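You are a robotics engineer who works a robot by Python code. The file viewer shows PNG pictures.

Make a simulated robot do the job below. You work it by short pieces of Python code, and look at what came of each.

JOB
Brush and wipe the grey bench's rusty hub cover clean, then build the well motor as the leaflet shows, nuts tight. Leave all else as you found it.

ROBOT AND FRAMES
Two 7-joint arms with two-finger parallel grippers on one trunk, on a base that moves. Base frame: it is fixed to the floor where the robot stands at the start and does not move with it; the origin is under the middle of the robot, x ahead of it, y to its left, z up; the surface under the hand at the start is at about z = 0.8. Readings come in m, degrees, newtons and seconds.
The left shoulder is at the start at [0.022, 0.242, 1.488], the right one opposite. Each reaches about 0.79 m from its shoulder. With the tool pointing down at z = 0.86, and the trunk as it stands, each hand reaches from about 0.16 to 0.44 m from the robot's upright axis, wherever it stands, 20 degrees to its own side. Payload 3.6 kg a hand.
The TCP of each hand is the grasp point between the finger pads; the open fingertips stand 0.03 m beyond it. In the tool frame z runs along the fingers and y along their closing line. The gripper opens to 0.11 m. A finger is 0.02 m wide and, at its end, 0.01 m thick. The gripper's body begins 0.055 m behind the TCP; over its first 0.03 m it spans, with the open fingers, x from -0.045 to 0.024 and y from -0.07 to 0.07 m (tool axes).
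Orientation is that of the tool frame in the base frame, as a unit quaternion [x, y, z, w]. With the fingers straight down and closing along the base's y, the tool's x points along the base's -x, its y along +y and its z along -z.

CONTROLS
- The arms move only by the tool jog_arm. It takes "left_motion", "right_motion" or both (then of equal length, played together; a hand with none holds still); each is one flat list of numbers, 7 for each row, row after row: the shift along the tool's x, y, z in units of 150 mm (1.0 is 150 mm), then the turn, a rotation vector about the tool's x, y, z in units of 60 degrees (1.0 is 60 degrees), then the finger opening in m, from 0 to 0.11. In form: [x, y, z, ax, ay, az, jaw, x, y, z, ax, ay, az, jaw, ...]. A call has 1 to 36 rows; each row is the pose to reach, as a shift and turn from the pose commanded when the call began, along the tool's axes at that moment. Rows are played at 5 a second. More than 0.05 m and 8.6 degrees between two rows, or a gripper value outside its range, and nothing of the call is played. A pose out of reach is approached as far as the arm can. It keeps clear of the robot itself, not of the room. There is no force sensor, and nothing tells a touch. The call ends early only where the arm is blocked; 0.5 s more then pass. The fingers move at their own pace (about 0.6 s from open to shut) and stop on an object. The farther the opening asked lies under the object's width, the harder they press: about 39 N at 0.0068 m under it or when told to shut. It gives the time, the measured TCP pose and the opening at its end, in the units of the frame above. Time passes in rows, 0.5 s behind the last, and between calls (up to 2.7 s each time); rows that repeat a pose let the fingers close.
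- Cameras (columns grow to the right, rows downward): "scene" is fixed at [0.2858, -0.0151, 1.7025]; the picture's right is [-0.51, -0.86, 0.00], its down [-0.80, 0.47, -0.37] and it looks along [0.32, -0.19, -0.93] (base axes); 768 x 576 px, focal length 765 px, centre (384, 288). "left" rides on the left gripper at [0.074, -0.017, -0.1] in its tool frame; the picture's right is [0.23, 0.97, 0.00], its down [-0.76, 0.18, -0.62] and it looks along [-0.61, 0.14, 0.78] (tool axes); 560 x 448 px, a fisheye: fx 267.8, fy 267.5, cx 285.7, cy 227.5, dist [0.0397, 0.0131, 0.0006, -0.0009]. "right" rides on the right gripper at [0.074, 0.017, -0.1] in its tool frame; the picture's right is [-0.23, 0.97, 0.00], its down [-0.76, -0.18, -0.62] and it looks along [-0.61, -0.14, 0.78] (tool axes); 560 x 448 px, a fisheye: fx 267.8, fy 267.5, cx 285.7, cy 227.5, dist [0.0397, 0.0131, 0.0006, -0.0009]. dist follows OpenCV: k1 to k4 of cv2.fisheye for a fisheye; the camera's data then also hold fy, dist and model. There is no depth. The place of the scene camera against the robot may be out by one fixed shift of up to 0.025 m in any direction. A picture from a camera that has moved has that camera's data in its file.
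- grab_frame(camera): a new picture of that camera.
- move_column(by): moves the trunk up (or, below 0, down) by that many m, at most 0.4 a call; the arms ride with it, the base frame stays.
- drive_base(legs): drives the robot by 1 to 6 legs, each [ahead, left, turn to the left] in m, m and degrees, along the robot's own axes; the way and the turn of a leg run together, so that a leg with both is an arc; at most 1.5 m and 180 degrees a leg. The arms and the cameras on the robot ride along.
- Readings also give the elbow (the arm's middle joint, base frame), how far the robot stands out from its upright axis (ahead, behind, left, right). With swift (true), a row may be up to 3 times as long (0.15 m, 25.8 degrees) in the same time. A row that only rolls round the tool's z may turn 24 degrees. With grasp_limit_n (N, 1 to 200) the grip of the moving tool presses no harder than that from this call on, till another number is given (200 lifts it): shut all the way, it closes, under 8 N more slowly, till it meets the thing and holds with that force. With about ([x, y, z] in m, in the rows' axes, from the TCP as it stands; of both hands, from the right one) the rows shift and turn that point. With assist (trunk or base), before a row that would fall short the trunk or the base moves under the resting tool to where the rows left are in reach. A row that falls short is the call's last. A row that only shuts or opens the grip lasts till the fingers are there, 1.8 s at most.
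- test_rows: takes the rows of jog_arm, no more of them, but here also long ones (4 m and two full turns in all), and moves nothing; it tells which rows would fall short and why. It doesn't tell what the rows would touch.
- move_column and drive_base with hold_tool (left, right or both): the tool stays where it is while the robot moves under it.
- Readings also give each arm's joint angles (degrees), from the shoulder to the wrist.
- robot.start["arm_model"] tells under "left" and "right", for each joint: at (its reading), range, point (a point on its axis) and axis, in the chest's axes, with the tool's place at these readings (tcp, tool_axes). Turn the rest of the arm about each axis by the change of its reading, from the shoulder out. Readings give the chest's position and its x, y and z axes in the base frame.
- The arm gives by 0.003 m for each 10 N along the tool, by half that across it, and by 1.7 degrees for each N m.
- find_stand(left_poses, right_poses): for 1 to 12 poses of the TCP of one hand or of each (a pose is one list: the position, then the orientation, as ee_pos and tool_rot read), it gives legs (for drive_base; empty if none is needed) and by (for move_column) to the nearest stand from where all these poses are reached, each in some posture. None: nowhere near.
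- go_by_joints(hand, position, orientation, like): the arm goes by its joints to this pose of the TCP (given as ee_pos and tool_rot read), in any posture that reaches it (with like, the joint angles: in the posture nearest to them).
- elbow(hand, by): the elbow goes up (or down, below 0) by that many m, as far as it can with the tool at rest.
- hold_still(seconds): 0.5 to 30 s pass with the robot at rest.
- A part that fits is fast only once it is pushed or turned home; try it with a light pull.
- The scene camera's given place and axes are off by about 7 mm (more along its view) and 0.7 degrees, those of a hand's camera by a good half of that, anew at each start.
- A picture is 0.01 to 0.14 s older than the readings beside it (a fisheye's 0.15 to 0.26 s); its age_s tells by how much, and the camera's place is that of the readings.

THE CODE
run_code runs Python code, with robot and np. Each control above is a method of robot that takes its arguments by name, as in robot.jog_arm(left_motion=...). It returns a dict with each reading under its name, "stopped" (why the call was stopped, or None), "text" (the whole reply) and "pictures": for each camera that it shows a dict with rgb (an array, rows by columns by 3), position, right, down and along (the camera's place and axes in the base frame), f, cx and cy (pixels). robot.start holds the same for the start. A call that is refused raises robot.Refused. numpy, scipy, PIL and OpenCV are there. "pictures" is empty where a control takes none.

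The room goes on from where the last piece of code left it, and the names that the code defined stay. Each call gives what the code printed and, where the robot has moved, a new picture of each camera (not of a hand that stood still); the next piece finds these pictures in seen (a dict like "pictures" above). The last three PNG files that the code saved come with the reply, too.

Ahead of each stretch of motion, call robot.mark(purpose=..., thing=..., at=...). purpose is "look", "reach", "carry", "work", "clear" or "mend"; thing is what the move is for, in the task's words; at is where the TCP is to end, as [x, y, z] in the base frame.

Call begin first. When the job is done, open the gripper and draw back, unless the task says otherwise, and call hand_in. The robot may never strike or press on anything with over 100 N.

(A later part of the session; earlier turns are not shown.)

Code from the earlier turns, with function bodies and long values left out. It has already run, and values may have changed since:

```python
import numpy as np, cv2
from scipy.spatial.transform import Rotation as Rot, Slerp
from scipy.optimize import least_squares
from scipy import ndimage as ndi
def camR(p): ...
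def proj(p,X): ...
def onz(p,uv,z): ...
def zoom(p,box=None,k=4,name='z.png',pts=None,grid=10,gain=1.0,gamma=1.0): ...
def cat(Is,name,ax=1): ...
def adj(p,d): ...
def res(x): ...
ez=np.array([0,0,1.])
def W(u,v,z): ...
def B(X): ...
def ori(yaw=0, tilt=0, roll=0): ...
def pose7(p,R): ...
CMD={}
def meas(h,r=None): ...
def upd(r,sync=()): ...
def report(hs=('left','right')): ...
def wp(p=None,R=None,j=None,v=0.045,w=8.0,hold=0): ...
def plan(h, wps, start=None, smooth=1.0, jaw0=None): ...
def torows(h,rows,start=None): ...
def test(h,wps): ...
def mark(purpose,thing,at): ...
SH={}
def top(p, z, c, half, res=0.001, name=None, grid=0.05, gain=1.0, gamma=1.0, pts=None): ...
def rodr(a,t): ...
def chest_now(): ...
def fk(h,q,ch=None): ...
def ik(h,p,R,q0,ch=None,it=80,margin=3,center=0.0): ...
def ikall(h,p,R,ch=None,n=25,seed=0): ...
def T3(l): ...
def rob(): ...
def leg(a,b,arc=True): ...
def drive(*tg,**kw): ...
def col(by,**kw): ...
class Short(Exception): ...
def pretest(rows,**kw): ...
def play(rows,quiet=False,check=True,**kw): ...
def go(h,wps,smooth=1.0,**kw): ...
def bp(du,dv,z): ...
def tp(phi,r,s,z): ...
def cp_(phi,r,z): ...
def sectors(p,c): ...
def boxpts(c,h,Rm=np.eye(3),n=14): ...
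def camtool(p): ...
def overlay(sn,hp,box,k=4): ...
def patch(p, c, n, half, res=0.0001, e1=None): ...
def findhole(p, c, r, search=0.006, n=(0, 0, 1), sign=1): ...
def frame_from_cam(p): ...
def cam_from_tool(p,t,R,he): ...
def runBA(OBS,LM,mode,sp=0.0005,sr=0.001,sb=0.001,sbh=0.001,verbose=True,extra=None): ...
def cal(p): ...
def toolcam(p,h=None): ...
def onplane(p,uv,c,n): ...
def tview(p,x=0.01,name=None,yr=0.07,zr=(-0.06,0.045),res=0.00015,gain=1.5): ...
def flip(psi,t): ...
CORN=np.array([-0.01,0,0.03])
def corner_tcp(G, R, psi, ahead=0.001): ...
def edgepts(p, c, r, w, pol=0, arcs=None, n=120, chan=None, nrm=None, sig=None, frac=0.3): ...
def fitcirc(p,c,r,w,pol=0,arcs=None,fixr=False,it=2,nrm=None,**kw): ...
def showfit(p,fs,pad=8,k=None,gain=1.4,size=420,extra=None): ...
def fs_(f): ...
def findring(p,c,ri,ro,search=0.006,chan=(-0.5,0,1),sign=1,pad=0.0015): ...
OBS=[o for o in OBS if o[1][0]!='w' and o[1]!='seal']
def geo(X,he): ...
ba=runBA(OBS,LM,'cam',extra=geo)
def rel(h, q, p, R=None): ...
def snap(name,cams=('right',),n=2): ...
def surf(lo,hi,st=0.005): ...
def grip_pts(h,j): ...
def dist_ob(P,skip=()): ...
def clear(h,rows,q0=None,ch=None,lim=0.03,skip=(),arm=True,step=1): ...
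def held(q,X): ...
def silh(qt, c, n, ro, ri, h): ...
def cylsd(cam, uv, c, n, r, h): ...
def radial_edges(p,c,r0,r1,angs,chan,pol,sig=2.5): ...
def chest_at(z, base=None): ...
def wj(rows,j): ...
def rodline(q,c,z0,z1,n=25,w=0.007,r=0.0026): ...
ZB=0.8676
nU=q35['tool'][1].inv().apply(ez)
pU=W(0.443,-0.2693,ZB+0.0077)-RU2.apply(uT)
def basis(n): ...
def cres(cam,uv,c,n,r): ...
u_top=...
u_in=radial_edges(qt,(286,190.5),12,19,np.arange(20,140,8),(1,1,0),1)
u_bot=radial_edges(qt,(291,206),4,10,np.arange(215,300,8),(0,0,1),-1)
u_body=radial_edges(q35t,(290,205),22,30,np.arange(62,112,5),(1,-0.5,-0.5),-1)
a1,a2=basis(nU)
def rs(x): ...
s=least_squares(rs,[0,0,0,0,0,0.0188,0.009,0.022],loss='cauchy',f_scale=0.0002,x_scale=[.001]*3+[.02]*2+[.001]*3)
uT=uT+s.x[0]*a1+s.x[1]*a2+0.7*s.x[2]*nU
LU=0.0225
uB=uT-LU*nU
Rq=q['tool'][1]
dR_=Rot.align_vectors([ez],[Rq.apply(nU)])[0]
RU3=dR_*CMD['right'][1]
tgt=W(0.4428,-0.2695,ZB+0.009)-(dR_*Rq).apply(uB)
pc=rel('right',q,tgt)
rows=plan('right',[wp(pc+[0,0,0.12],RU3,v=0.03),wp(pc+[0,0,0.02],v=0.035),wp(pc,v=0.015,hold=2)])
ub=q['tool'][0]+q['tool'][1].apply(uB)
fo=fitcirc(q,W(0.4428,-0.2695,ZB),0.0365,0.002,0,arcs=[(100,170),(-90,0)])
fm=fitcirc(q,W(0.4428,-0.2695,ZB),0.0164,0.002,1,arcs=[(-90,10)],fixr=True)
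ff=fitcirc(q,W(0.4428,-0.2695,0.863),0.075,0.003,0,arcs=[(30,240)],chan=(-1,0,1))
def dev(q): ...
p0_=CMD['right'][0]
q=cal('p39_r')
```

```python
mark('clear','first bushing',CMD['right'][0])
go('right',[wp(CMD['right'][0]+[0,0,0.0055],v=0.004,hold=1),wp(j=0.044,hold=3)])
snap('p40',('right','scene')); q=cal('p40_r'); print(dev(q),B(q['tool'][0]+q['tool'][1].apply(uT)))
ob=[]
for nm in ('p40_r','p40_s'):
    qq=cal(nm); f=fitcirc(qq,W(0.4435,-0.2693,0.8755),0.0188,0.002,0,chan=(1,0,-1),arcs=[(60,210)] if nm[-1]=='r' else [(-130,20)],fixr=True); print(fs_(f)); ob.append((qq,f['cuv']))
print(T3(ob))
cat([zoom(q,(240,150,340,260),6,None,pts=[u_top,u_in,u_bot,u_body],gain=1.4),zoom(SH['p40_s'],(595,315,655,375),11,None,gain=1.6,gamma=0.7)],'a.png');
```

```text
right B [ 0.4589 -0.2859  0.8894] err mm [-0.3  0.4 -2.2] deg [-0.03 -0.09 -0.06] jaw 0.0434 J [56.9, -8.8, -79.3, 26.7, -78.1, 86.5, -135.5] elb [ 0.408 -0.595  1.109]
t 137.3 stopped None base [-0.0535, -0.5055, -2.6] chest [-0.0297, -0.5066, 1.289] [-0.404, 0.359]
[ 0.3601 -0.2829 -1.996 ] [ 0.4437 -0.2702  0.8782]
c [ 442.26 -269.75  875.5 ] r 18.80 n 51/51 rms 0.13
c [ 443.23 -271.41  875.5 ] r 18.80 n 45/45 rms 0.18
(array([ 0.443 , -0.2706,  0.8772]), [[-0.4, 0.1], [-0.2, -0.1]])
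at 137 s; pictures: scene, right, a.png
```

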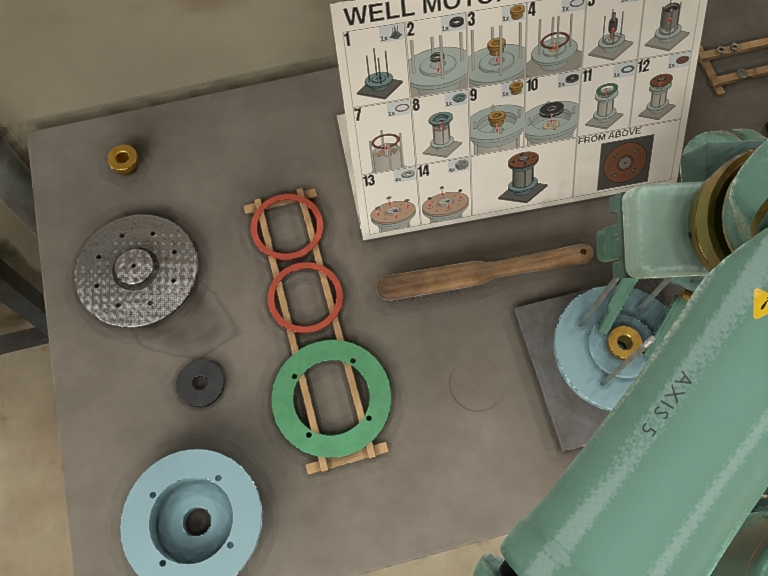

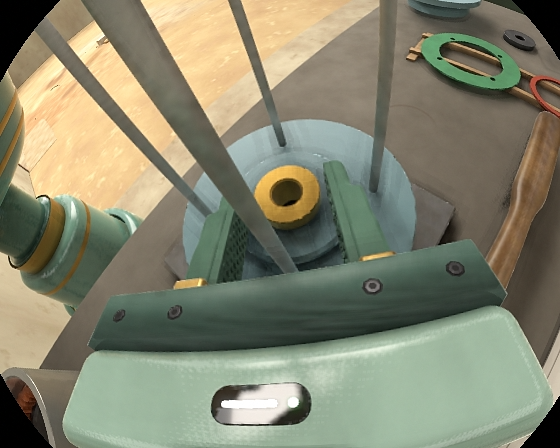

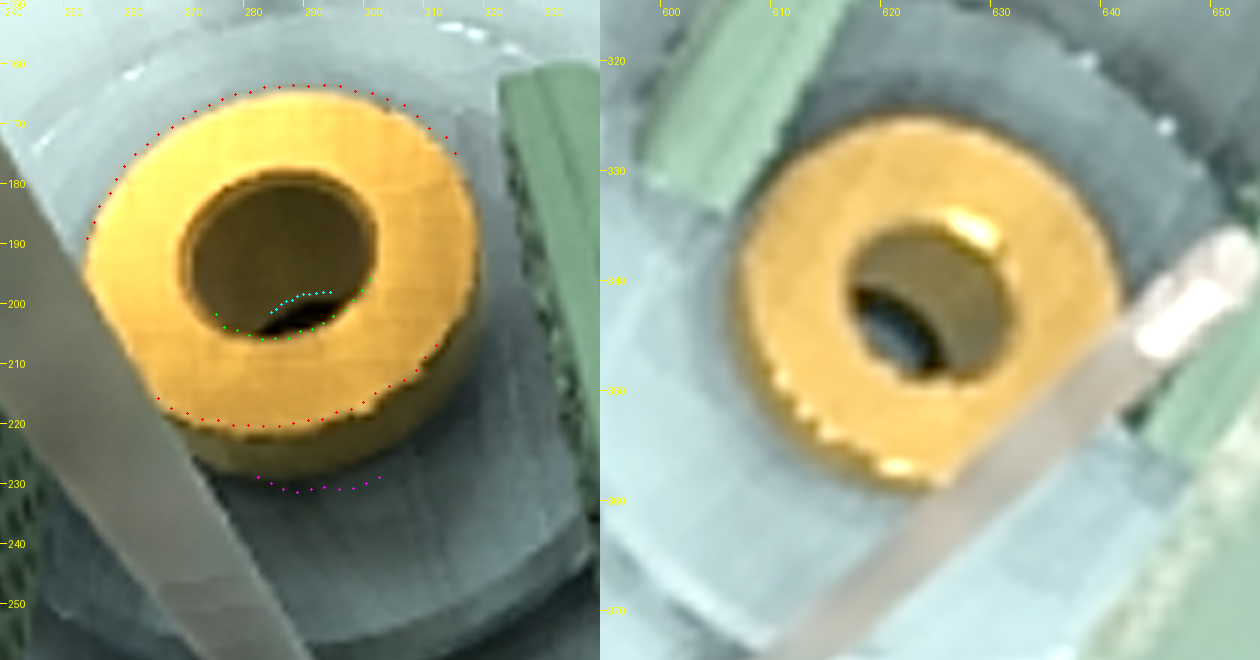

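```python
q=cal('p40_r'); qt=toolcam('p38_r')
ul=radial_edges(qt,(286,195),29,38,np.arange(40,110,6),(1,0.5,-1.5),-1); ts=np.arange(0.005,0.012,0.0001)
print('flange t',ts[np.argmin([np.median(np.abs(cres(qt,ul,uT-t*nU,nU,0.019))) for t in ts])])
ob2=[]
for nm in ('p40_r','p40_s'):
    qq=cal(nm); f=fitcirc(qq,W(0.443,-0.270,0.868),0.0365,0.002,0,arcs=[(85,175),(-80,20)] if nm[-1]=='r' else [(-80,20),(70,190)]); print(fs_(f)); ob2.append((qq,f['cuv']))
    ff=fitcirc(qq,W(0.443,-0.270,0.864),0.075,0.003,0,chan=(-1,0,1),arcs=[(40,230)] if nm[-1]=='r' else [(10,150)]); print('flange',fs_(ff))
print('boss',T3(ob2))
# lateral offset of the bushing's top from the boss centre gives its height: compare with the empty bore in the same (scene) camera
qs=cal('p40_s'); fm=fitcirc(cal('p1_s'),W(0.4423,-0.2702,0.868),0.016,0.002,1,arcs=[(-150,150)]); print('mouth in scene',fs_(fm))
fb=fitcirc(qs,W(0.443,-0.271,0.877),0.0188,0.002,0,chan=(1,0,-1),arcs=[(-130,20)],fixr=True); hu,_=findhole(qs,W(0.443,-0.271,0.877),0.0088,0.003)
for u_ in (fb['cuv'],hu):
    zs=np.arange(0.87,0.885,0.0001); e=[np.linalg.norm((onz(qs,u_,z)-fm['c'])[:2]) for z in zs]; print('top z',zs[np.argmin(e)],min(e))
```

```text
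flange t 0.00850000000000001
c [ 442.73 -269.75  868.  ] r 36.26 n 41/53 rms 0.22
flange c [ 444.36 -271.    864.  ] r 73.38 n 47/52 rms 0.21
c [ 443.27 -268.93  868.  ] r 36.94 n 42/43 rms 0.43
flange c [ 439.99 -268.05  864.  ] r 75.85 n 44/45 rms 0.40
boss (array([ 0.443 , -0.2694,  0.8678]), [[0.8, -0.1], [0.4, 0.2]])
mouth in scene c [ 442.11 -269.79  868.  ] r 15.28 n 77/78 rms 0.26
top z 0.8796999999999989 0.000228711850900832
top z 0.8768999999999992 0.0003637135842593982
at 137 s; pictures: none, as the robot has not moved
```

```python
p0_=CMD['right'][0]; back=W(0.7071,-0.7071,0)
mark('work','press the first bushing home',p0_+[0,0,0.007])
go('right',[wp(p0_+[0,0,0.013]+0.002*back,v=0.012,hold=1),wp(j=0.02,hold=1),wp(p0_+[0,0,0.005]+0.002*back,v=0.005,hold=2)])
snap('p41',('right',)); q=cal('p41_r'); print(dev(q),'corner z',(q['tool'][0]+q['tool'][1].apply(CORN))[2],B(meas('right')[0]+meas('right')[1].apply(CORN)))
waitR=(W(0.37,-0.635,1.08),ori(-100))
pth=[wp(p0_+[0,0,0.025]+0.005*back,j=0.03,v=0.02),wp(p0_+[0,0,0.06]+0.085*back,v=0.035),wp(W(0.52,-0.48,1.06),ori(-70,-35),0.04),wp(*waitR,0.04,hold=2)]
rows=plan('right',pth); clear('right',rows,lim=0.04); print(pretest({'right':rows}))
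RO=flip(0,57); cO=W(0.612,0.063,0.8095); gO=corner_tcp(cO,RO,0,0.002)
for psi in (0,15,30):
    R_=flip(psi,57); print(psi,ikall('left',corner_tcp(cO,R_,psi,0.002),R_,n=8)[:4])
for psi in (0,-90):
    R_=flip(psi,57); print(psi,ikall('left',corner_tcp(W(0.443,-0.27,0.865),R_,psi,0.002),R_,n=8)[:6])
```

```text
right B [ 0.46   -0.2874  0.8987] err mm [-0.5  0.3  2.1] deg [ 0.54  0.29 -0.16] jaw 0.0203 J [57.1, -7.1, -79.1, 30.2, -77.9, 85.9, -133.5] elb [ 0.413 -0.604  1.11 ]
t 140.0 stopped None base [-0.0535, -0.5055, -2.6] chest [-0.0314, -0.5062, 1.2899] [-0.404, 0.359]
[-0.4871  0.9961  2.1989] corner z 0.8769833131750764 [ 0.4439 -0.2711  0.8769]
rows 17 ikerr 0.0357 q [  56.   46.  -54.  141. -161.  155.  -45.] elbow [ 0.42 -0.88  1.16] [(8.7, 'fing', 'rod1', 0), (12.4, 'body', 'rod1', 0), (17.8, 'fing', 'base', 0), (19.1, 'wrist', 'leaflet', 3), (21.0, 'cam', 'rod1', 0), (24.3, 'fing', 'rod0', 1), (25.4, 'fing', 'rod3', 1), (28.2, 'box', 'base', 0), (32.3, 'box', 'rod1', 0), (34.3, 'fore', 'leaflet', 3)]
(False, 'right hand would fall short: row 15, 16, 17 (row 15: joint 4 at its end (1 is at the shoulder); short by 0.031 m and 6.0 degrees; the last pose is in reach with the trunk moved by 0.1 m; with assist the robot looks for a place from which the rows are in reach)')
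0 [(array([  41.,   24.,   -4.,   27., -101.,   37.,  -91.]), array([ 0.23, -0.09,  1.08])), (array([ 42.,  27., -19.,  27., 112., -33., 106.]), array([ 0.23, -0.08,  1.08])), (array([ 52.,  10.,  79.,  27.,  31., -55.,  95.]), array([ 0.28, -0.12,  1.09])), (array([  49.,   34.,  -66.,   27.,  -24.,   24., -105.]), array([ 0.23, -0.06,  1.1 ]))]
15 [(array([  32.,   22.,   -7.,   44., -135.,   22.,  -37.]), array([ 0.2 , -0.11,  1.05])), (array([ 52.,  39., -83.,  44., 136.,   9., 124.]), array([ 0.22, -0.04,  1.12])), (array([ 51.,  -3.,  82.,  44.,  26., -46., 100.]), array([ 0.3 , -0.19,  1.08])), (array([ 46.,  38., -66.,  44.,  -8.,  -6., -97.]), array([ 0.21, -0.05,  1.1 ]))]
30 [(array([ 47.,  36., -70.,  49., 161.,  28.,  87.]), array([ 0.22, -0.06,  1.1 ])), (array([ 53., -10.,  86.,  49.,  19., -29., 101.]), array([ 0.31, -0.22,  1.09])), (array([ 40.,  32., -50.,  49.,  -4., -27., -97.]), array([ 0.21, -0.07,  1.08])), (array([  31.,   18.,   -7.,   49.,    2.,  -24., -147.]), array([ 0.21, -0.13,  1.04]))]
0 [(array([ 24.,  46., -75., 119., 134.,  69.,  62.]), array([ 0.11, -0.04,  1.07])), (array([ 10.,  41., -59., 119.,  -9., -63., -94.]), array([ 0.07, -0.06,  1.04])), (array([ -16.,   11.,  -20.,  119.,    3.,  -47., -153.]), array([-0.02, -0.22,  0.99])), (array([   1.,   36.,  -48.,  119.,   -8.,  -58., -106.]), array([ 0.04, -0.09,  1.02])), (array([   6.,   39.,  -53.,  119.,   -9.,  -61., -100.]), array([ 0.05, -0.08,  1.03]))]
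-90 [(array([  29.,   35.,  -39.,   79., -107.,   92., -119.]), array([ 0.16, -0.07,  1.06])), (array([ 34.,  39., -49.,  79., 132., -85., 111.]), array([ 0.17, -0.05,  1.08])), (array([  83.,  -20.,  134.,   79.,  -36., -121.,   49.]), array([ 0.37, -0.27,  1.21])), (array([  50.,   45.,  -78.,   79.,  -71.,   69., -120.]), array([ 0.2 , -0.02,  1.13])), (array([  33.,   38.,  -47.,   79.,  -99.,   86., -118.]), array([ 0.17, -0.05,  1.07])), (array([  83.,  -20.,  134.,   79.,  -36., -120.,   49.]), array([ 0.37, -0.27,  1.21]))]
at 140 s; pictures: scene, right
```

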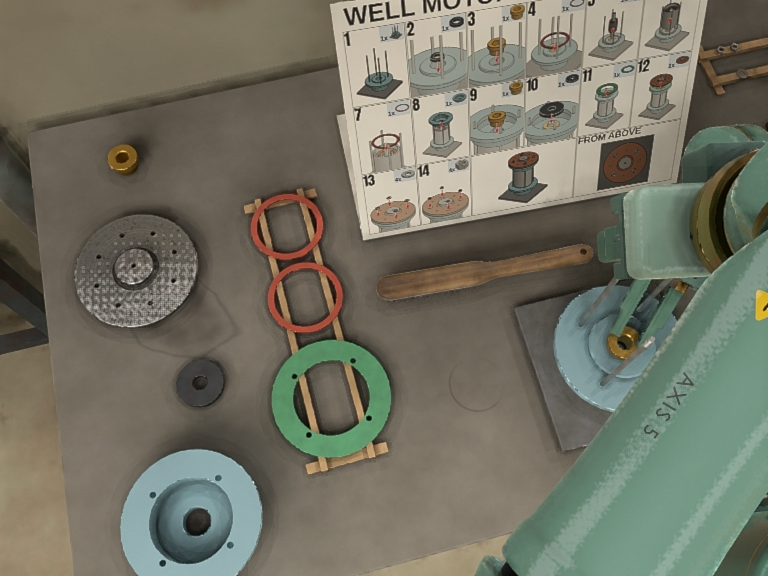

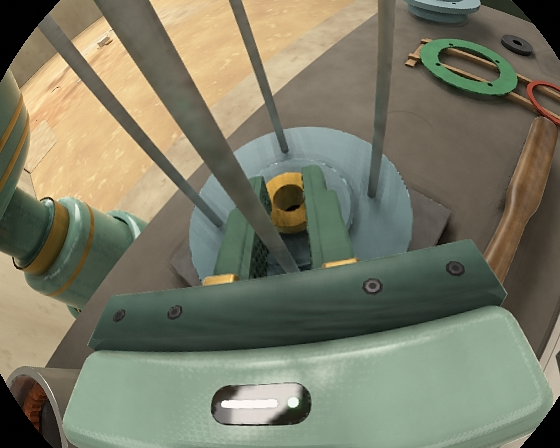

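```python
waitR=(W(0.53,-0.70,1.12),ori(-95,-10))
pth=[wp(p0_+[0,0,0.025]+0.005*back,j=0.03,v=0.02),wp(p0_+[0,0,0.07]+0.07*back,v=0.035),wp(W(0.52,-0.50,1.06),ori(-75,-40),0.04),wp(*waitR,0.04,hold=2)]
rows=plan('right',pth); clear('right',rows,lim=0.03)
mark('clear','first bushing',waitR[0]); play({'right':rows}); snap('p42',('right',))
mark('reach','first O-ring',W(0.59,0.07,0.835))
drive((0.07,-0.36,2))
snap('p43',('right','left','scene'))
```

```text
rows 15 ikerr 0.0001 q [  94.   72.  -86.  122. -116.  101.  -53.] elbow [ 0.37 -0.98  1.29] [(8.8, 'fing', 'rod1', 0), (12.4, 'body', 'rod1', 0), (18.2, 'fing', 'base', 0), (21.1, 'cam', 'rod1', 0), (24.5, 'fing', 'rod0', 1), (25.5, 'fing', 'rod3', 1), (28.6, 'box', 'base', 0)]
right B [ 0.5284 -0.6999  1.1188] err mm [-1.6  0.1 -1.2] deg [ 0.09 -0.26 -0.21] jaw 0.0398 J [91.5, 72.5, -83.5, 123.0, -116.7, 101.6, -52.4] elb [ 0.373 -0.978  1.288]
t 143.4 stopped None base [-0.0535, -0.5055, -2.6] chest [-0.0301, -0.5076, 1.2907] [-0.404, 0.359]
legs [[0.001, 0.142, -11.4]] robot [ 0.0649 -0.3572  2.    ]
left B [ 0.4603 -0.1028  1.2498] err mm [0. 0. 0.] deg [0. 0. 0.] jaw 0.0554 J [109.1, 63.4, -78.1, 125.1, 133.5, -110.1, 74.1] elb [0.252 0.153 1.337]
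right B [ 0.4628 -0.6414  1.1198] err mm [0. 0. 0.] deg [0. 0. 0.] jaw 0.0398 J [91.5, 72.3, -83.5, 122.7, -116.7, 101.7, -52.5] elb [ 0.255 -0.88   1.286]
t 145.2 stopped None base [-0.0361, -0.3612, -14.0] chest [-0.0093, -0.3701, 1.2893] [-0.404, 0.36]
at 145 s; pictures: scene, right, left
```

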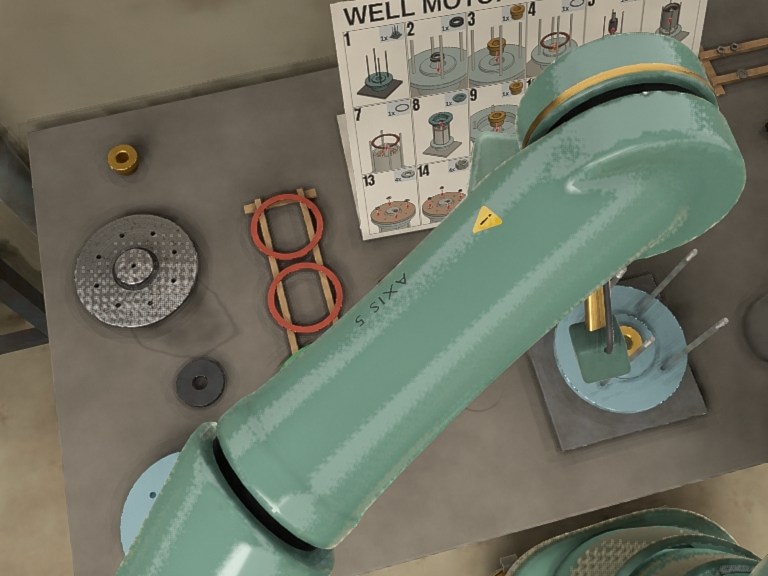

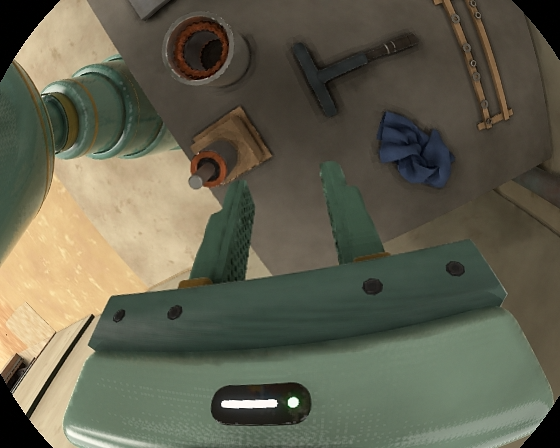

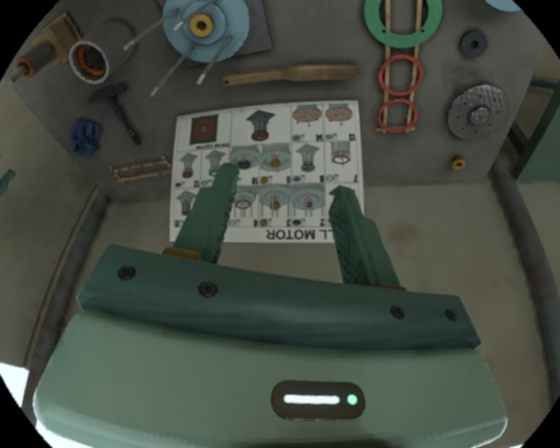

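```python
RED=(1,-0.6,-0.4)
for c in ((0.612,0.063),(0.713,0.066)):
    ob=[]
    for nm in ('p1_s','p2_l','p12_l','p36_r','p43_l'):
        qq=cal(nm); fo=fitcirc(qq,W(*c,0.8105),0.0455,0.004,-1,chan=RED); fi=fitcirc(qq,fo['c'],0.038,0.002,1,chan=RED); print(nm,fs_(fo),'|',fs_(fi))
        if fo['n']>60: ob.append((qq,(fo['cuv']+fi['cuv'])/2))
    print(T3(ob))
RO=flip(-25,57); gO=corner_tcp(W(0.611,0.063,0.808),RO,-25,0.002); preO=gO+[0,0,0.035]
pth=[wp(W(0.50,-0.03,1.12),ori(60,0),0.09),wp(W(0.55,0.05,0.96),ori(130,-35),0.105),wp(preO,RO,0.106,hold=2)]
rows=plan('left',pth); clear('left',rows,lim=0.04); print(pretest({'left':rows}))
zoom(SH['p36_r'],(470,145,560,230),10,'a.png',gain=1.3);
```

```text
p1_s c [610.03  65.17 810.5 ] r 46.46 n 120/120 rms 0.24 | c [609.96  65.26 810.5 ] r 38.15 n 120/120 rms 0.28
p2_l c [610.37  65.73 810.5 ] r 46.43 n 118/120 rms 0.43 | c [610.25  65.97 810.5 ] r 37.88 n 112/112 rms 0.43
p12_l c [610.52  66.72 810.5 ] r 46.50 n 120/120 rms 0.39 | c [610.76  66.81 810.5 ] r 38.00 n 113/113 rms 0.44
p36_r c [611.32  67.27 810.5 ] r 46.57 n 120/120 rms 0.42 | c [611.18  67.06 810.5 ] r 38.31 n 117/117 rms 0.35
p43_l c [609.53  67.96 810.5 ] r 46.74 n 120/120 rms 0.42 | c [609.54  68.09 810.5 ] r 37.70 n 117/117 rms 0.39
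(array([0.6101, 0.0665, 0.8111]), [[-1.1, 0.0], [0.4, 0.1], [-0.4, -0.0], [-0.5, -0.2], [-0.7, 0.4]])
p1_s c [710.37  67.2  810.5 ] r 46.51 n 119/120 rms 0.30 | c [710.29  67.36 810.5 ] r 38.08 n 120/120 rms 0.34
p2_l c [710.14  67.83 810.5 ] r 46.53 n 93/97 rms 0.51 | c [710.68  68.04 810.5 ] r 37.99 n 85/85 rms 0.34
p12_l c [710.6   69.03 810.5 ] r 46.58 n 116/117 rms 0.49 | c [710.52  69.28 810.5 ] r 37.84 n 101/101 rms 0.46
p36_r c [711.88  69.06 810.5 ] r 46.64 n 80/80 rms 0.39 | c [711.76  68.97 810.5 ] r 38.26 n 79/79 rms 0.35
p43_l c [709.79  70.21 810.5 ] r 46.88 n 119/119 rms 0.46 | c [710.07  70.   810.5 ] r 37.69 n 85/85 rms 0.45
(array([0.7105, 0.0686, 0.8106]), [[-1.0, 0.0], [0.4, 0.1], [-0.3, 0.1], [-0.5, -0.2], [-0.7, 0.3]])
rows 27 ikerr 0.0002 q [ 37.  57. -63.  66. 158. -19.  92.] elbow [0.21 0.13 1.13] []
(True, 'every row is in reach')
at 145 s; pictures: scene, a.png
```

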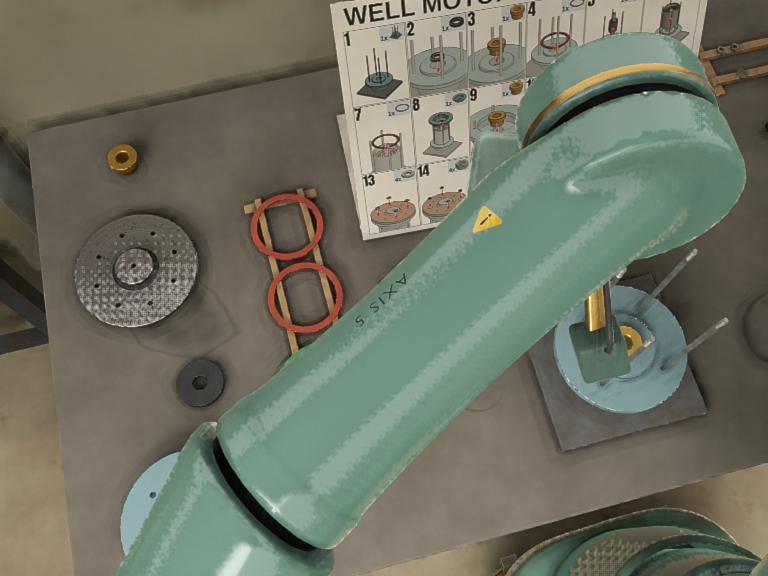

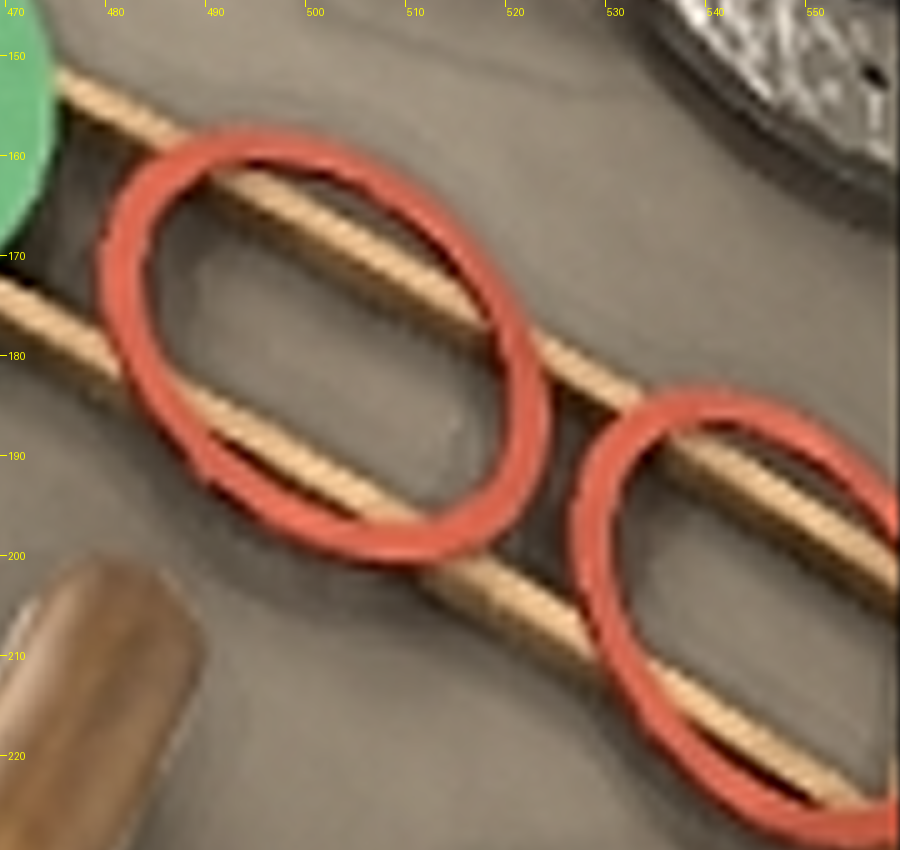

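```python
gO=corner_tcp(W(0.6101,0.0665,0.8075),RO,-25,0.003); preO=gO+[0,0,0.022]
RO2=flip(-90,57); pO=corner_tcp(W(0.443,-0.2695,0.8645),RO2,-90,0.003)
pth=[wp(W(0.50,-0.03,1.12),ori(60,0),0.09),wp(W(0.55,0.05,0.96),ori(130,-35),0.105),wp(preO+[0,0,0.02],RO,0.106),wp(preO,v=0.02,hold=2)]
rows=plan('left',pth)
fut=plan('left',[wp(gO,hold=1),wp(gO+[0,0,0.06]),wp(W(0.50,-0.10,1.09),flip(-70,57)),wp(pO+[0,0,0.19],RO2),wp(pO)],start=rows[-1][:2],jaw0=0.092)
print(pretest({'left':rows+fut})); clear('left',rows+fut,lim=0.02)
mark('reach','first O-ring',gO)
play({'left':rows}); snap('p44',('left','scene'))
q=cal('p44_l'); fo=fitcirc(q,W(0.6101,0.0665,0.8108),0.0462,0.003,-1,chan=RED); fi=fitcirc(q,fo['c'],0.038,0.002,1,chan=RED); print(fs_(fo),fs_(fi))
cat([showfit(q,[fo,fi],size=700,pad=40),tview('p44_l')],'a.png');
```

```text
(True, 'every row is in reach')
rows 47 ikerr 0.0002 q [ 50.  46. -86.  95. 132. -39. 105.] elbow [0.27 0.1  1.13] [(-1.5, 'fing', 'base', 46), (6.0, 'fing', 'rod2', 43), (7.5, 'fing', 'table', 29), (8.0, 'fing', 'rod0', 43), (11.3, 'body', 'rod0', 44), (11.5, 'body', 'rod2', 44), (12.5, 'cam', 'rod0', 45), (17.3, 'box', 'base', 46)]
left B [0.5931 0.0727 0.8538] err mm [-1.8 -0.9 -0.4] deg [-0.07  0.15  0.18] jaw 0.1057 J [31.3, 52.5, -52.8, 62.3, 147.9, -23.0, 98.0] elb [0.205 0.122 1.111]
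t 151.7 stopped None base [-0.0362, -0.3615, -14.0] chest [-0.0103, -0.3705, 1.2898] [-0.404, 0.36]
c [610.81  64.11 810.8 ] r 46.52 n 96/97 rms 0.17 c [610.2   64.57 810.8 ] r 38.36 n 94/104 rms 0.22
at 152 s; pictures: scene, left, a.png
```

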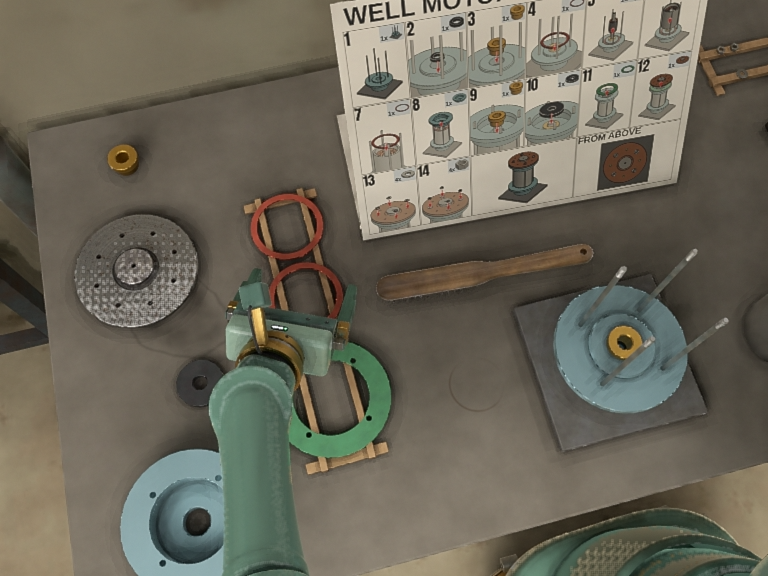

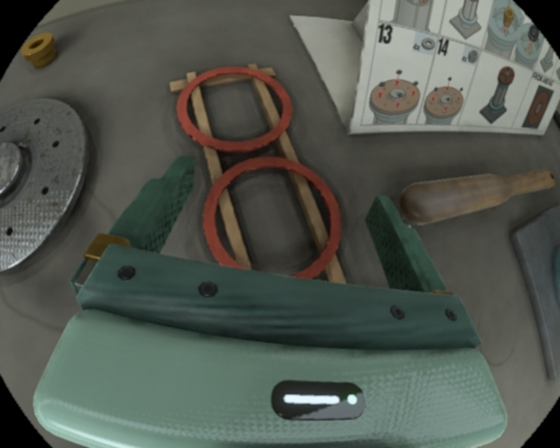

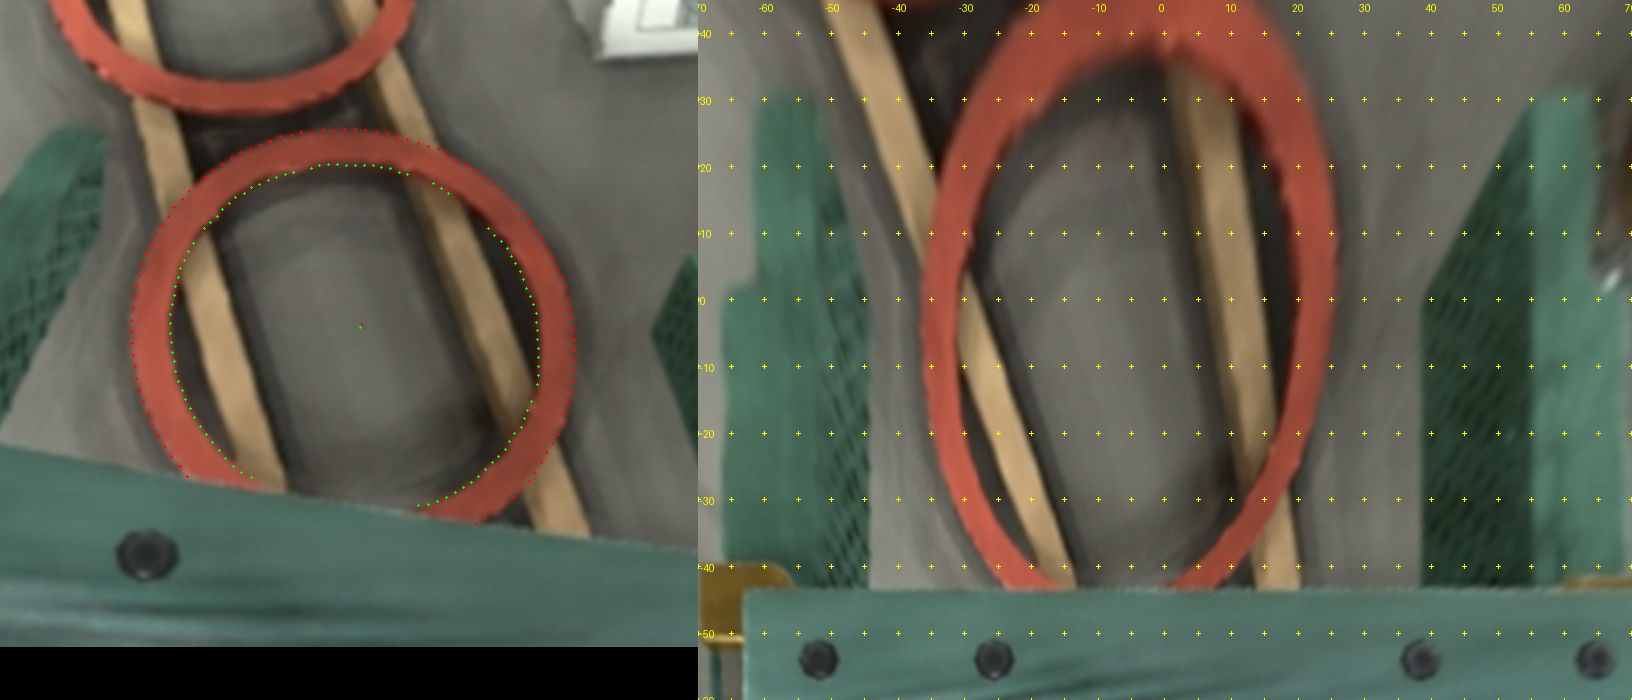

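```python
def finger_edges(nm):
    # pixels on the pads' inner edges (x=+0.01 face): colour step along y
    q=toolcam(nm); j=SH[nm]['jaw']; out=[]
    for sgn in (-1,1):
        for z in (0.02,0.0,-0.02,-0.035):
            ys=sgn*(j/2+np.arange(-0.004,0.004,0.00005)); acc=0
            for dz in np.linspace(-0.004,0.004,9):
                uv=proj(q,np.stack([0*ys+0.01,ys,0*ys+z+dz],1)).astype(np.float32); acc=acc+cv2.remap(q['rgb'].astype(np.float32)[...,1],uv[None,:,0],uv[None,:,1],cv2.INTER_CUBIC)[0]
            g=ndi.gaussian_filter1d(acc,6,order=1); y=ys[g.argmax()]; out.append((sgn,z,y,proj(q,np.array([0.01,y,z]))))
    return out
FE={}
for nm in ('p44_l','p2_l','p12_l','p14_r','p1_r','p34_r'):
    o=finger_edges(nm); FE[nm]=o; y=np.array([a[2] for a in o]).reshape(2,4)*1000; print(nm,SH[nm]['jaw'],'centre',y.mean(0).round(2),'width',(y[1]-y[0]).round(2))
```

```text
p44_l 0.1057 centre [0.95 2.3  1.32 1.52] width [108.1  105.6  107.55 107.15]
p2_l 0.1098 centre [1.37 1.4  1.47 1.42] width [112.45 112.3  112.35 112.45]
p12_l 0.0554 centre [2.85 1.95 1.52 1.65] width [55.7  56.8  57.45 57.  ]
p14_r 0.0802 centre [-0.57  0.15  0.12  0.12] width [80.95 82.9  82.85 82.85]
p1_r 0.1099 centre [-1.95 -2.05  0.35  0.12] width [108.4  108.6  112.8  113.25]
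p34_r 0.0517 centre [ 0.07  0.05  0.05 -0.1 ] width [54.45 54.3  54.2  54.2 ]
at 152 s; pictures: none, as the robot has not moved
```

```python
ql=toolcam('p0_l'); qr=toolcam('p1_r')
Cs=lambda s:np.array([[0.01,s*0.055,0.03],[-0.01,s*0.055,0.03]])
cat([zoom(SH['p12_l'],(320,175,365,235),10,None,pts=[proj(ql,Cs(0.0277/0.055))],gain=1.6),zoom(SH['p2_l'],(355,185,405,240),10,None,pts=[proj(ql,Cs(1))],gain=1.6),zoom(SH['p2_l'],(160,145,205,205),10,None,pts=[proj(ql,Cs(-1))],gain=1.6),zoom(SH['p2_r'],(170,180,215,235),10,None,pts=[proj(qr,Cs(-1))],gain=1.6)],'a.png');
print(proj(ql,Cs(1)),proj(ql,Cs(-1)),proj(qr,Cs(-1)))
```

```text
[[376.7033 194.6624]
 [364.1127 220.5897]] [[189.7975 156.7024]
 [188.5363 187.4748]] [[191.1122 191.9199]
 [203.9877 218.0533]]
at 152 s; pictures: a.png
```

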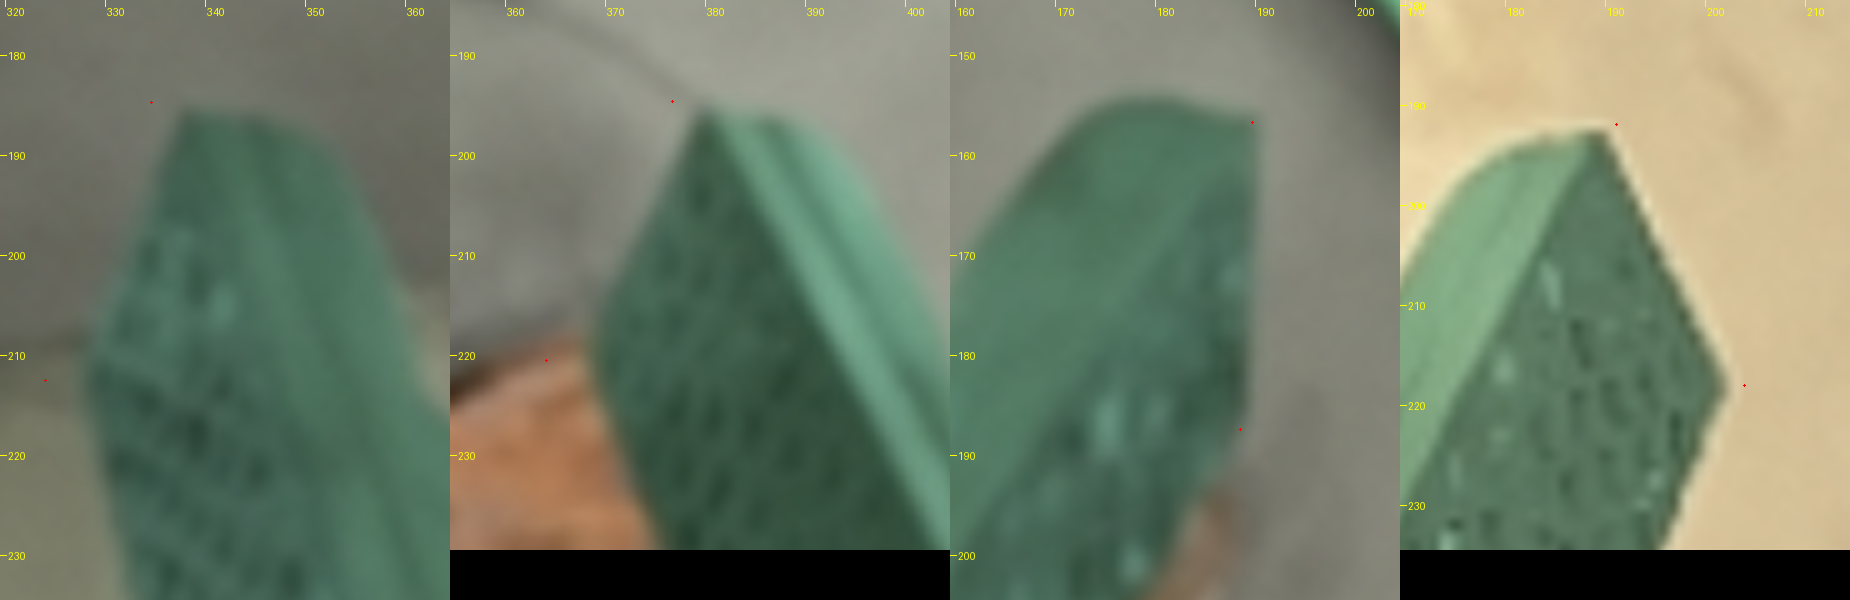

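```python
LM=dict(ba['LM']); LM['bore']=W(0.4425,-0.2695,0.868); LM['o1']=W(0.6101,0.0665,0.811); LM['o2']=W(0.7105,0.0686,0.811)
def addobs(nm,k,uv):
    global OBS
    OBS=[o for o in OBS if not(o[0]==nm and o[1]==k)]+[(nm,k,np.array(uv))]
def autoholes(nm,keys,thr=0.82,dmax=0.5):
    q=cal(nm); got=[]
    for k in keys:
        d=LM[k]-q['position']
        if d@camR(q)[2]<0.05 or (nm[-1]!='s' and np.linalg.norm(d)>dmax) or -d[2]/np.linalg.norm(d)<0.5: continue
        uv,c=findhole(q,LM[k],0.0033,0.005)
        if uv is not None and c>thr: addobs(nm,k,uv); got.append(k)
    print(nm,got)
HK=[k for k in LM if k[0] in 'gec' and k not in('bore',)]
for nm in ('p44_l','p43_l','p36_r','p28_r','p29_r','p37_r','p44_s'): autoholes(nm,HK)
for nm in ('p28_r','p0_r','p1_s','p13_l','p18_r','p33_r'):
    q=cal(nm); f=fitcirc(q,LM['bore'],0.016,0.002,1)
    if f['n']>60: addobs(nm,'bore',f['cuv'])
for k in ('o1','o2'):
    for nm in ('p1_s','p2_l','p12_l','p36_r','p43_l','p44_l'):
        qq=cal(nm); fo=fitcirc(qq,LM[k],0.0463,0.004,-1,chan=RED); fi=fitcirc(qq,fo['c'],0.038,0.002,1,chan=RED)
        if fo['n']>70 and fi['n']>70: addobs(nm,k,(fo['cuv']+fi['cuv'])/2)
def geo(X,he):
    c=np.array([X[k] for k in X if k[0]=='c' and len(k)==2]); r=list((c[:,2]-c[:,2].mean())/0.0002)
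    w=np.array([X[k] for k in X if k[0]=='w']); r+=list((w[:,2]-w[:,2].mean())/0.0002)
    for h,nm,cs in (('right','p34_r',(((0.01,-0.0558),(190,192.6)),((-0.01,-0.0558),(202.3,218.3)))),('left','p2_l',(((0.01,0.0558),(379.7,195.3)),((-0.01,0.0558),(367.7,219.8)),((0.01,-0.0558),(190.3,156.3))))):
        q=cam_from_tool(SH[nm],np.zeros(3),Rot.identity(),he[h]); y=np.array([onplane(q,a[3],[0.01,0,0],[1,0,0])[1] for a in FE[nm]]).reshape(2,4)
        r+=list(y.mean(0)/0.0003)
        for (x_,y_),u_ in cs: r+=list((proj(q,np.array([x_,y_,0.03]))-u_)/0.6)
    return np.array(r)
ba=runBA(OBS,LM,'cam',extra=geo,sp=0.0007,sb=0.0004,sbh=0.0005); HE=ba['he']; dS=ba['ds']; LM=dict(ba['LM'])
print({k:B(v).round(4) for k,v in LM.items() if k in('c0','g_nl','e_nl','bore','o1','o2','w0','seal')})
print([(n,round(float(max(np.abs(proj(ba['C'][n],ba['LM'][k])-u).max() for m,k,u in OBS if m==n)),1),round(float(np.linalg.norm(d[:3])*1000),1)) for n,d in ba['dp'].items()])
```

```text
p44_l ['c5', 'c6', 'c7']
p43_l []
p36_r []
p28_r []
p29_r ['g_nr']
p37_r []
p44_s ['c0', 'c1', 'c2', 'c3', 'c4', 'c5', 'c6', 'c7', 'e_fl', 'e_fr', 'g_fr', 'g_nl', 'g_nr']
cam cost 106.1 nobs 164
scene [-0.0133 -0.0048 -0.0065  0.0037  0.0128  0.003 ]
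{'right': [0.5, -0.3, -2.4, -0.29, -0.26, 0.01], 'left': [1.7, -1.3, -2.5, -0.45, 0.18, 0.04]}
pose rms mm/deg 0.55 0.032
stands [([0.1, 0.1], np.float64(0.01)), ([-0.3, 0.1], np.float64(0.02)), ([0.1, 0.2], np.float64(-0.01)), ([0.0, -0.1], np.float64(-0.01)), ([0.2, -0.1], np.float64(0.01)), ([-0.2, -0.2], np.float64(-0.04))]
{'bore': array([ 0.4424, -0.2694,  0.868 ]), 'c0': array([0.7469, 0.2716, 0.8165]), 'e_nl': array([0.3441, 0.274 , 0.841 ]), 'g_nl': array([0.4432, 0.0977, 0.8106]), 'o1': array([0.6102, 0.0652, 0.8116]), 'o2': array([0.7105, 0.0674, 0.8112]), 'seal': array([ 0.894 , -0.4954,  0.8063]), 'w0': array([ 0.7816, -0.5934,  0.8138])}
[('p0_l', 0.2, 0.9), ('p0_r', 0.2, 0.9), ('p11_l', 0.3, 1.5), ('p12_l', 0.3, 0.7), ('p13_l', 0.4, 1.9), ('p13_r', 0.1, 0.6), ('p14_r', 0.1, 0.4), ('p16_r', 0.1, 0.5), ('p17_r', 0.1, 1.6), ('p18_l', 0.1, 0.5), ('p18_r', 0.2, 0.3), ('p19_r', 0.2, 0.1), ('p21_r', 0.3, 1.1), ('p22_l', 0.1, 0.2), ('p22_r', 0.2, 0.8), ('p23_r', 0.0, 0.5), ('p24_r', 0.0, 0.0), ('p28_r', 0.1, 0.9), ('p29_r', 0.0, 0.3), ('p2_l', 0.5, 0.6), ('p33_r', 0.0, 0.8), ('p36_r', 0.1, 0.3), ('p3_l', 0.7, 2.3), ('p3_r', 0.3, 0.9), ('p43_l', 0.2, 0.7), ('p44_l', 0.3, 0.3), ('p8_l', 0.4, 1.3)]
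at 152 s; pictures: none, as the robot has not moved
```

```python
def ringfit(q,c,z=None):
    c=np.array(c,float)
    if z is not None: c[2]=z
    fo=fitcirc(q,c,0.0463,0.004,-1,chan=RED); fi=fitcirc(q,fo['c'],0.0383,0.002,1,chan=RED); return (fo['c']+fi['c'])/2,fo,fi
q=cal('p44_l'); c,fo,fi=ringfit(q,LM['o1'],0.8113); cb=B(c); print(cb,dev(q))
gO=corner_tcp(W(cb[0],cb[1],0.808),RO,-25,0.0014); gOc=rel('left',q,gO)
mark('reach','first O-ring',gO)
go('left',[wp(gOc+[0,0,0.008],v=0.012),wp(gOc,v=0.008,hold=1),wp(j=0.0,hold=1)],grasp_limit_n=14)
snap('p45',('left',))
mark('carry','first O-ring',pO)
go('left',[wp(gOc+[0,0,0.05],v=0.02,hold=2)])
snap('p46',('left','scene'))
q45=cal('p45_l'); c,fo,fi=ringfit(q45,LM['o1'],0.8113); print(B(c),fs_(fo),fs_(fi)); oT=held(q45,c); nO=q45['tool'][1].inv().apply(ez); print(oT)
def ringpose(nm,c0,n0):
    qt=toolcam(nm); uo,_,_=edgepts(qt,c0,0.0463,0.004,-1,chan=RED,nrm=n0); ui,_,_=edgepts(qt,c0,0.0383,0.004,1,chan=RED,nrm=n0); a1,a2=basis(n0)
    def rs(x):
        c=c0+x[0]*a1+x[1]*a2+x[2]*n0; n=n0+x[3]*a1+x[4]*a2; n/=np.linalg.norm(n)
        return np.r_[cres(qt,uo,c,n,0.0465),cres(qt,ui,c,n,0.0383)]
    s=least_squares(rs,np.zeros(5),loss='cauchy',f_scale=0.0003,x_scale=[.001]*3+[.02]*2); return s.x,np.median(np.abs(s.fun)),uo,ui
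for nm in ('p45_l','p46_l'):
    x,e,uo,ui=ringpose(nm,oT,nO); print(x*1000,e*1000)
zoom(SH['p46_l'],(150,100,430,320),4,'a.png',pts=[uo,ui],gain=1.3);
```

```text
[0.6105 0.0658 0.8113] [-0.5645 -1.6669 -0.4558]
left B [0.5925 0.073  0.8332] err mm [-2.  -2.1  0. ] deg [-0.01  0.24  0.07] jaw 0.0897 J [28.8, 47.8, -46.2, 56.3, 144.8, -27.3, 97.2] elb [0.209 0.105 1.094]
t 154.6 stopped None base [-0.0362, -0.3615, -14.0] chest [-0.0101, -0.3697, 1.29] [-0.404, 0.36]
left B [0.5941 0.0731 0.882 ] err mm [-0.4 -2.1 -1.2] deg [-0.06  0.3   0.2 ] jaw 0.0897 J [32.0, 57.1, -53.5, 69.4, 140.5, -20.6, 107.6] elb [0.196 0.136 1.132]
t 156.0 stopped None base [-0.0362, -0.3615, -14.0] chest [-0.01, -0.3698, 1.29] [-0.404, 0.36]
[0.6163 0.0603 0.8113] c [616.53  59.96 811.3 ] r 46.56 n 112/116 rms 0.23 c [616.07  60.56 811.3 ] r 38.16 n 108/120 rms 0.24
[-0.0042  0.0001  0.0346]
[-0.0578  0.0332 -0.1909 -8.9919 -6.4762] 0.2548007235571789
[  0.1272   0.2156  -0.8482   0.1146 -27.2021] 0.2527534464311573
at 156 s; pictures: scene, left, a.png
```

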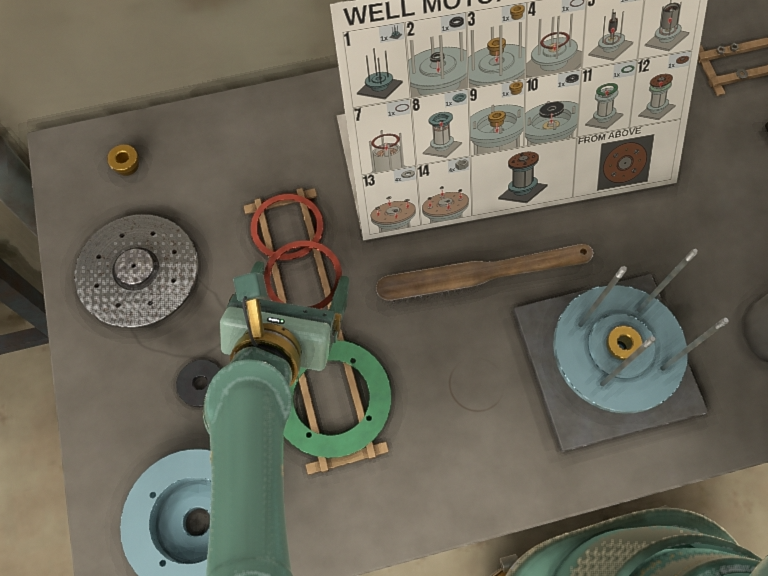

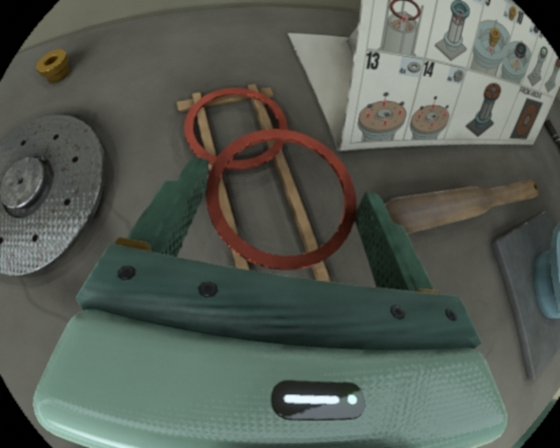

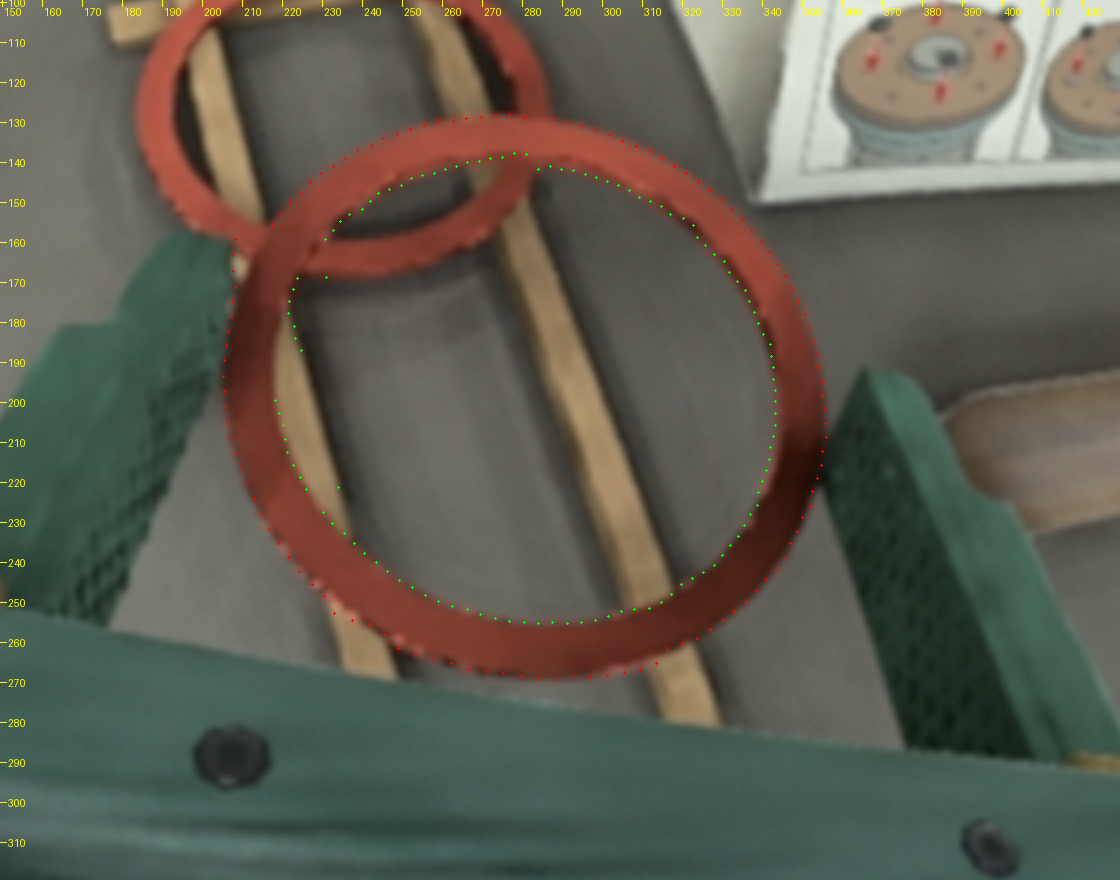

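```python
a1,a2=basis(nO); oT=oT+x[0]*a1+x[1]*a2+x[2]*nO
MC=B(LM['bore'])[:2]
pO=W(*MC,0.865)-RO2.apply(oT); off=-W(*(dev(cal('p46_l'))/1000))
pth=[wp(W(0.53,-0.03,1.03),flip(-60,57)),wp(W(0.46,-0.16,1.09),flip(-85,57)),wp(pO+off+[0,0,0.19],RO2,v=0.03,hold=2)]
rows=plan('left',pth); clear('left',wj(rows,0.092),lim=0.03); print(np.array([B(p+R.apply(oT)) for p,R,j in rows])[-7:])
play({'left':rows}); snap('p47',('left','scene'))
x,e,uo,ui=ringpose('p47_l',oT,nO); print(x*1000,e*1000)
q=cal('p47_l'); RT=np.array([W(*(MC+0.036*np.array([a,b])),1.031) for a,b in ((1,1),(1,-1),(-1,1),(-1,-1))])
zoom(q,(150,100,430,320),4,'a.png',pts=[uo,ui,proj(q,RT)],gain=1.3);
```

```text
rows 13 ikerr 0.0000 q [ 57.  57. -66. 118. 125. -57. 144.] elbow [0.25 0.14 1.18] [(26.4, 'fing', 'rod2', 10), (29.2, 'fing', 'rod0', 10)]
[[ 0.4993 -0.1266  1.0394]
 [ 0.477  -0.1629  1.0559]
 [ 0.4603 -0.1961  1.0649]
 [ 0.4537 -0.2246  1.0612]
 [ 0.4473 -0.2528  1.057 ]
 [ 0.4442 -0.267   1.0548]
 [ 0.4442 -0.267   1.0548]]
left B [ 0.4428 -0.2399  1.0785] err mm [-1.6  0.1  0.5] deg [ 0.22 -0.07  0.14] jaw 0.0897 J [55.0, 56.9, -63.9, 118.4, 124.3, -57.6, 144.9] elb [0.251 0.138 1.176]
t 158.7 stopped None base [-0.0362, -0.3615, -14.0] chest [-0.01, -0.3699, 1.29] [-0.404, 0.36]
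[ -0.094   -0.0741   0.4673   2.3701 -19.2239] 0.25490160816547813
at 159 s; pictures: scene, left, a.png
```

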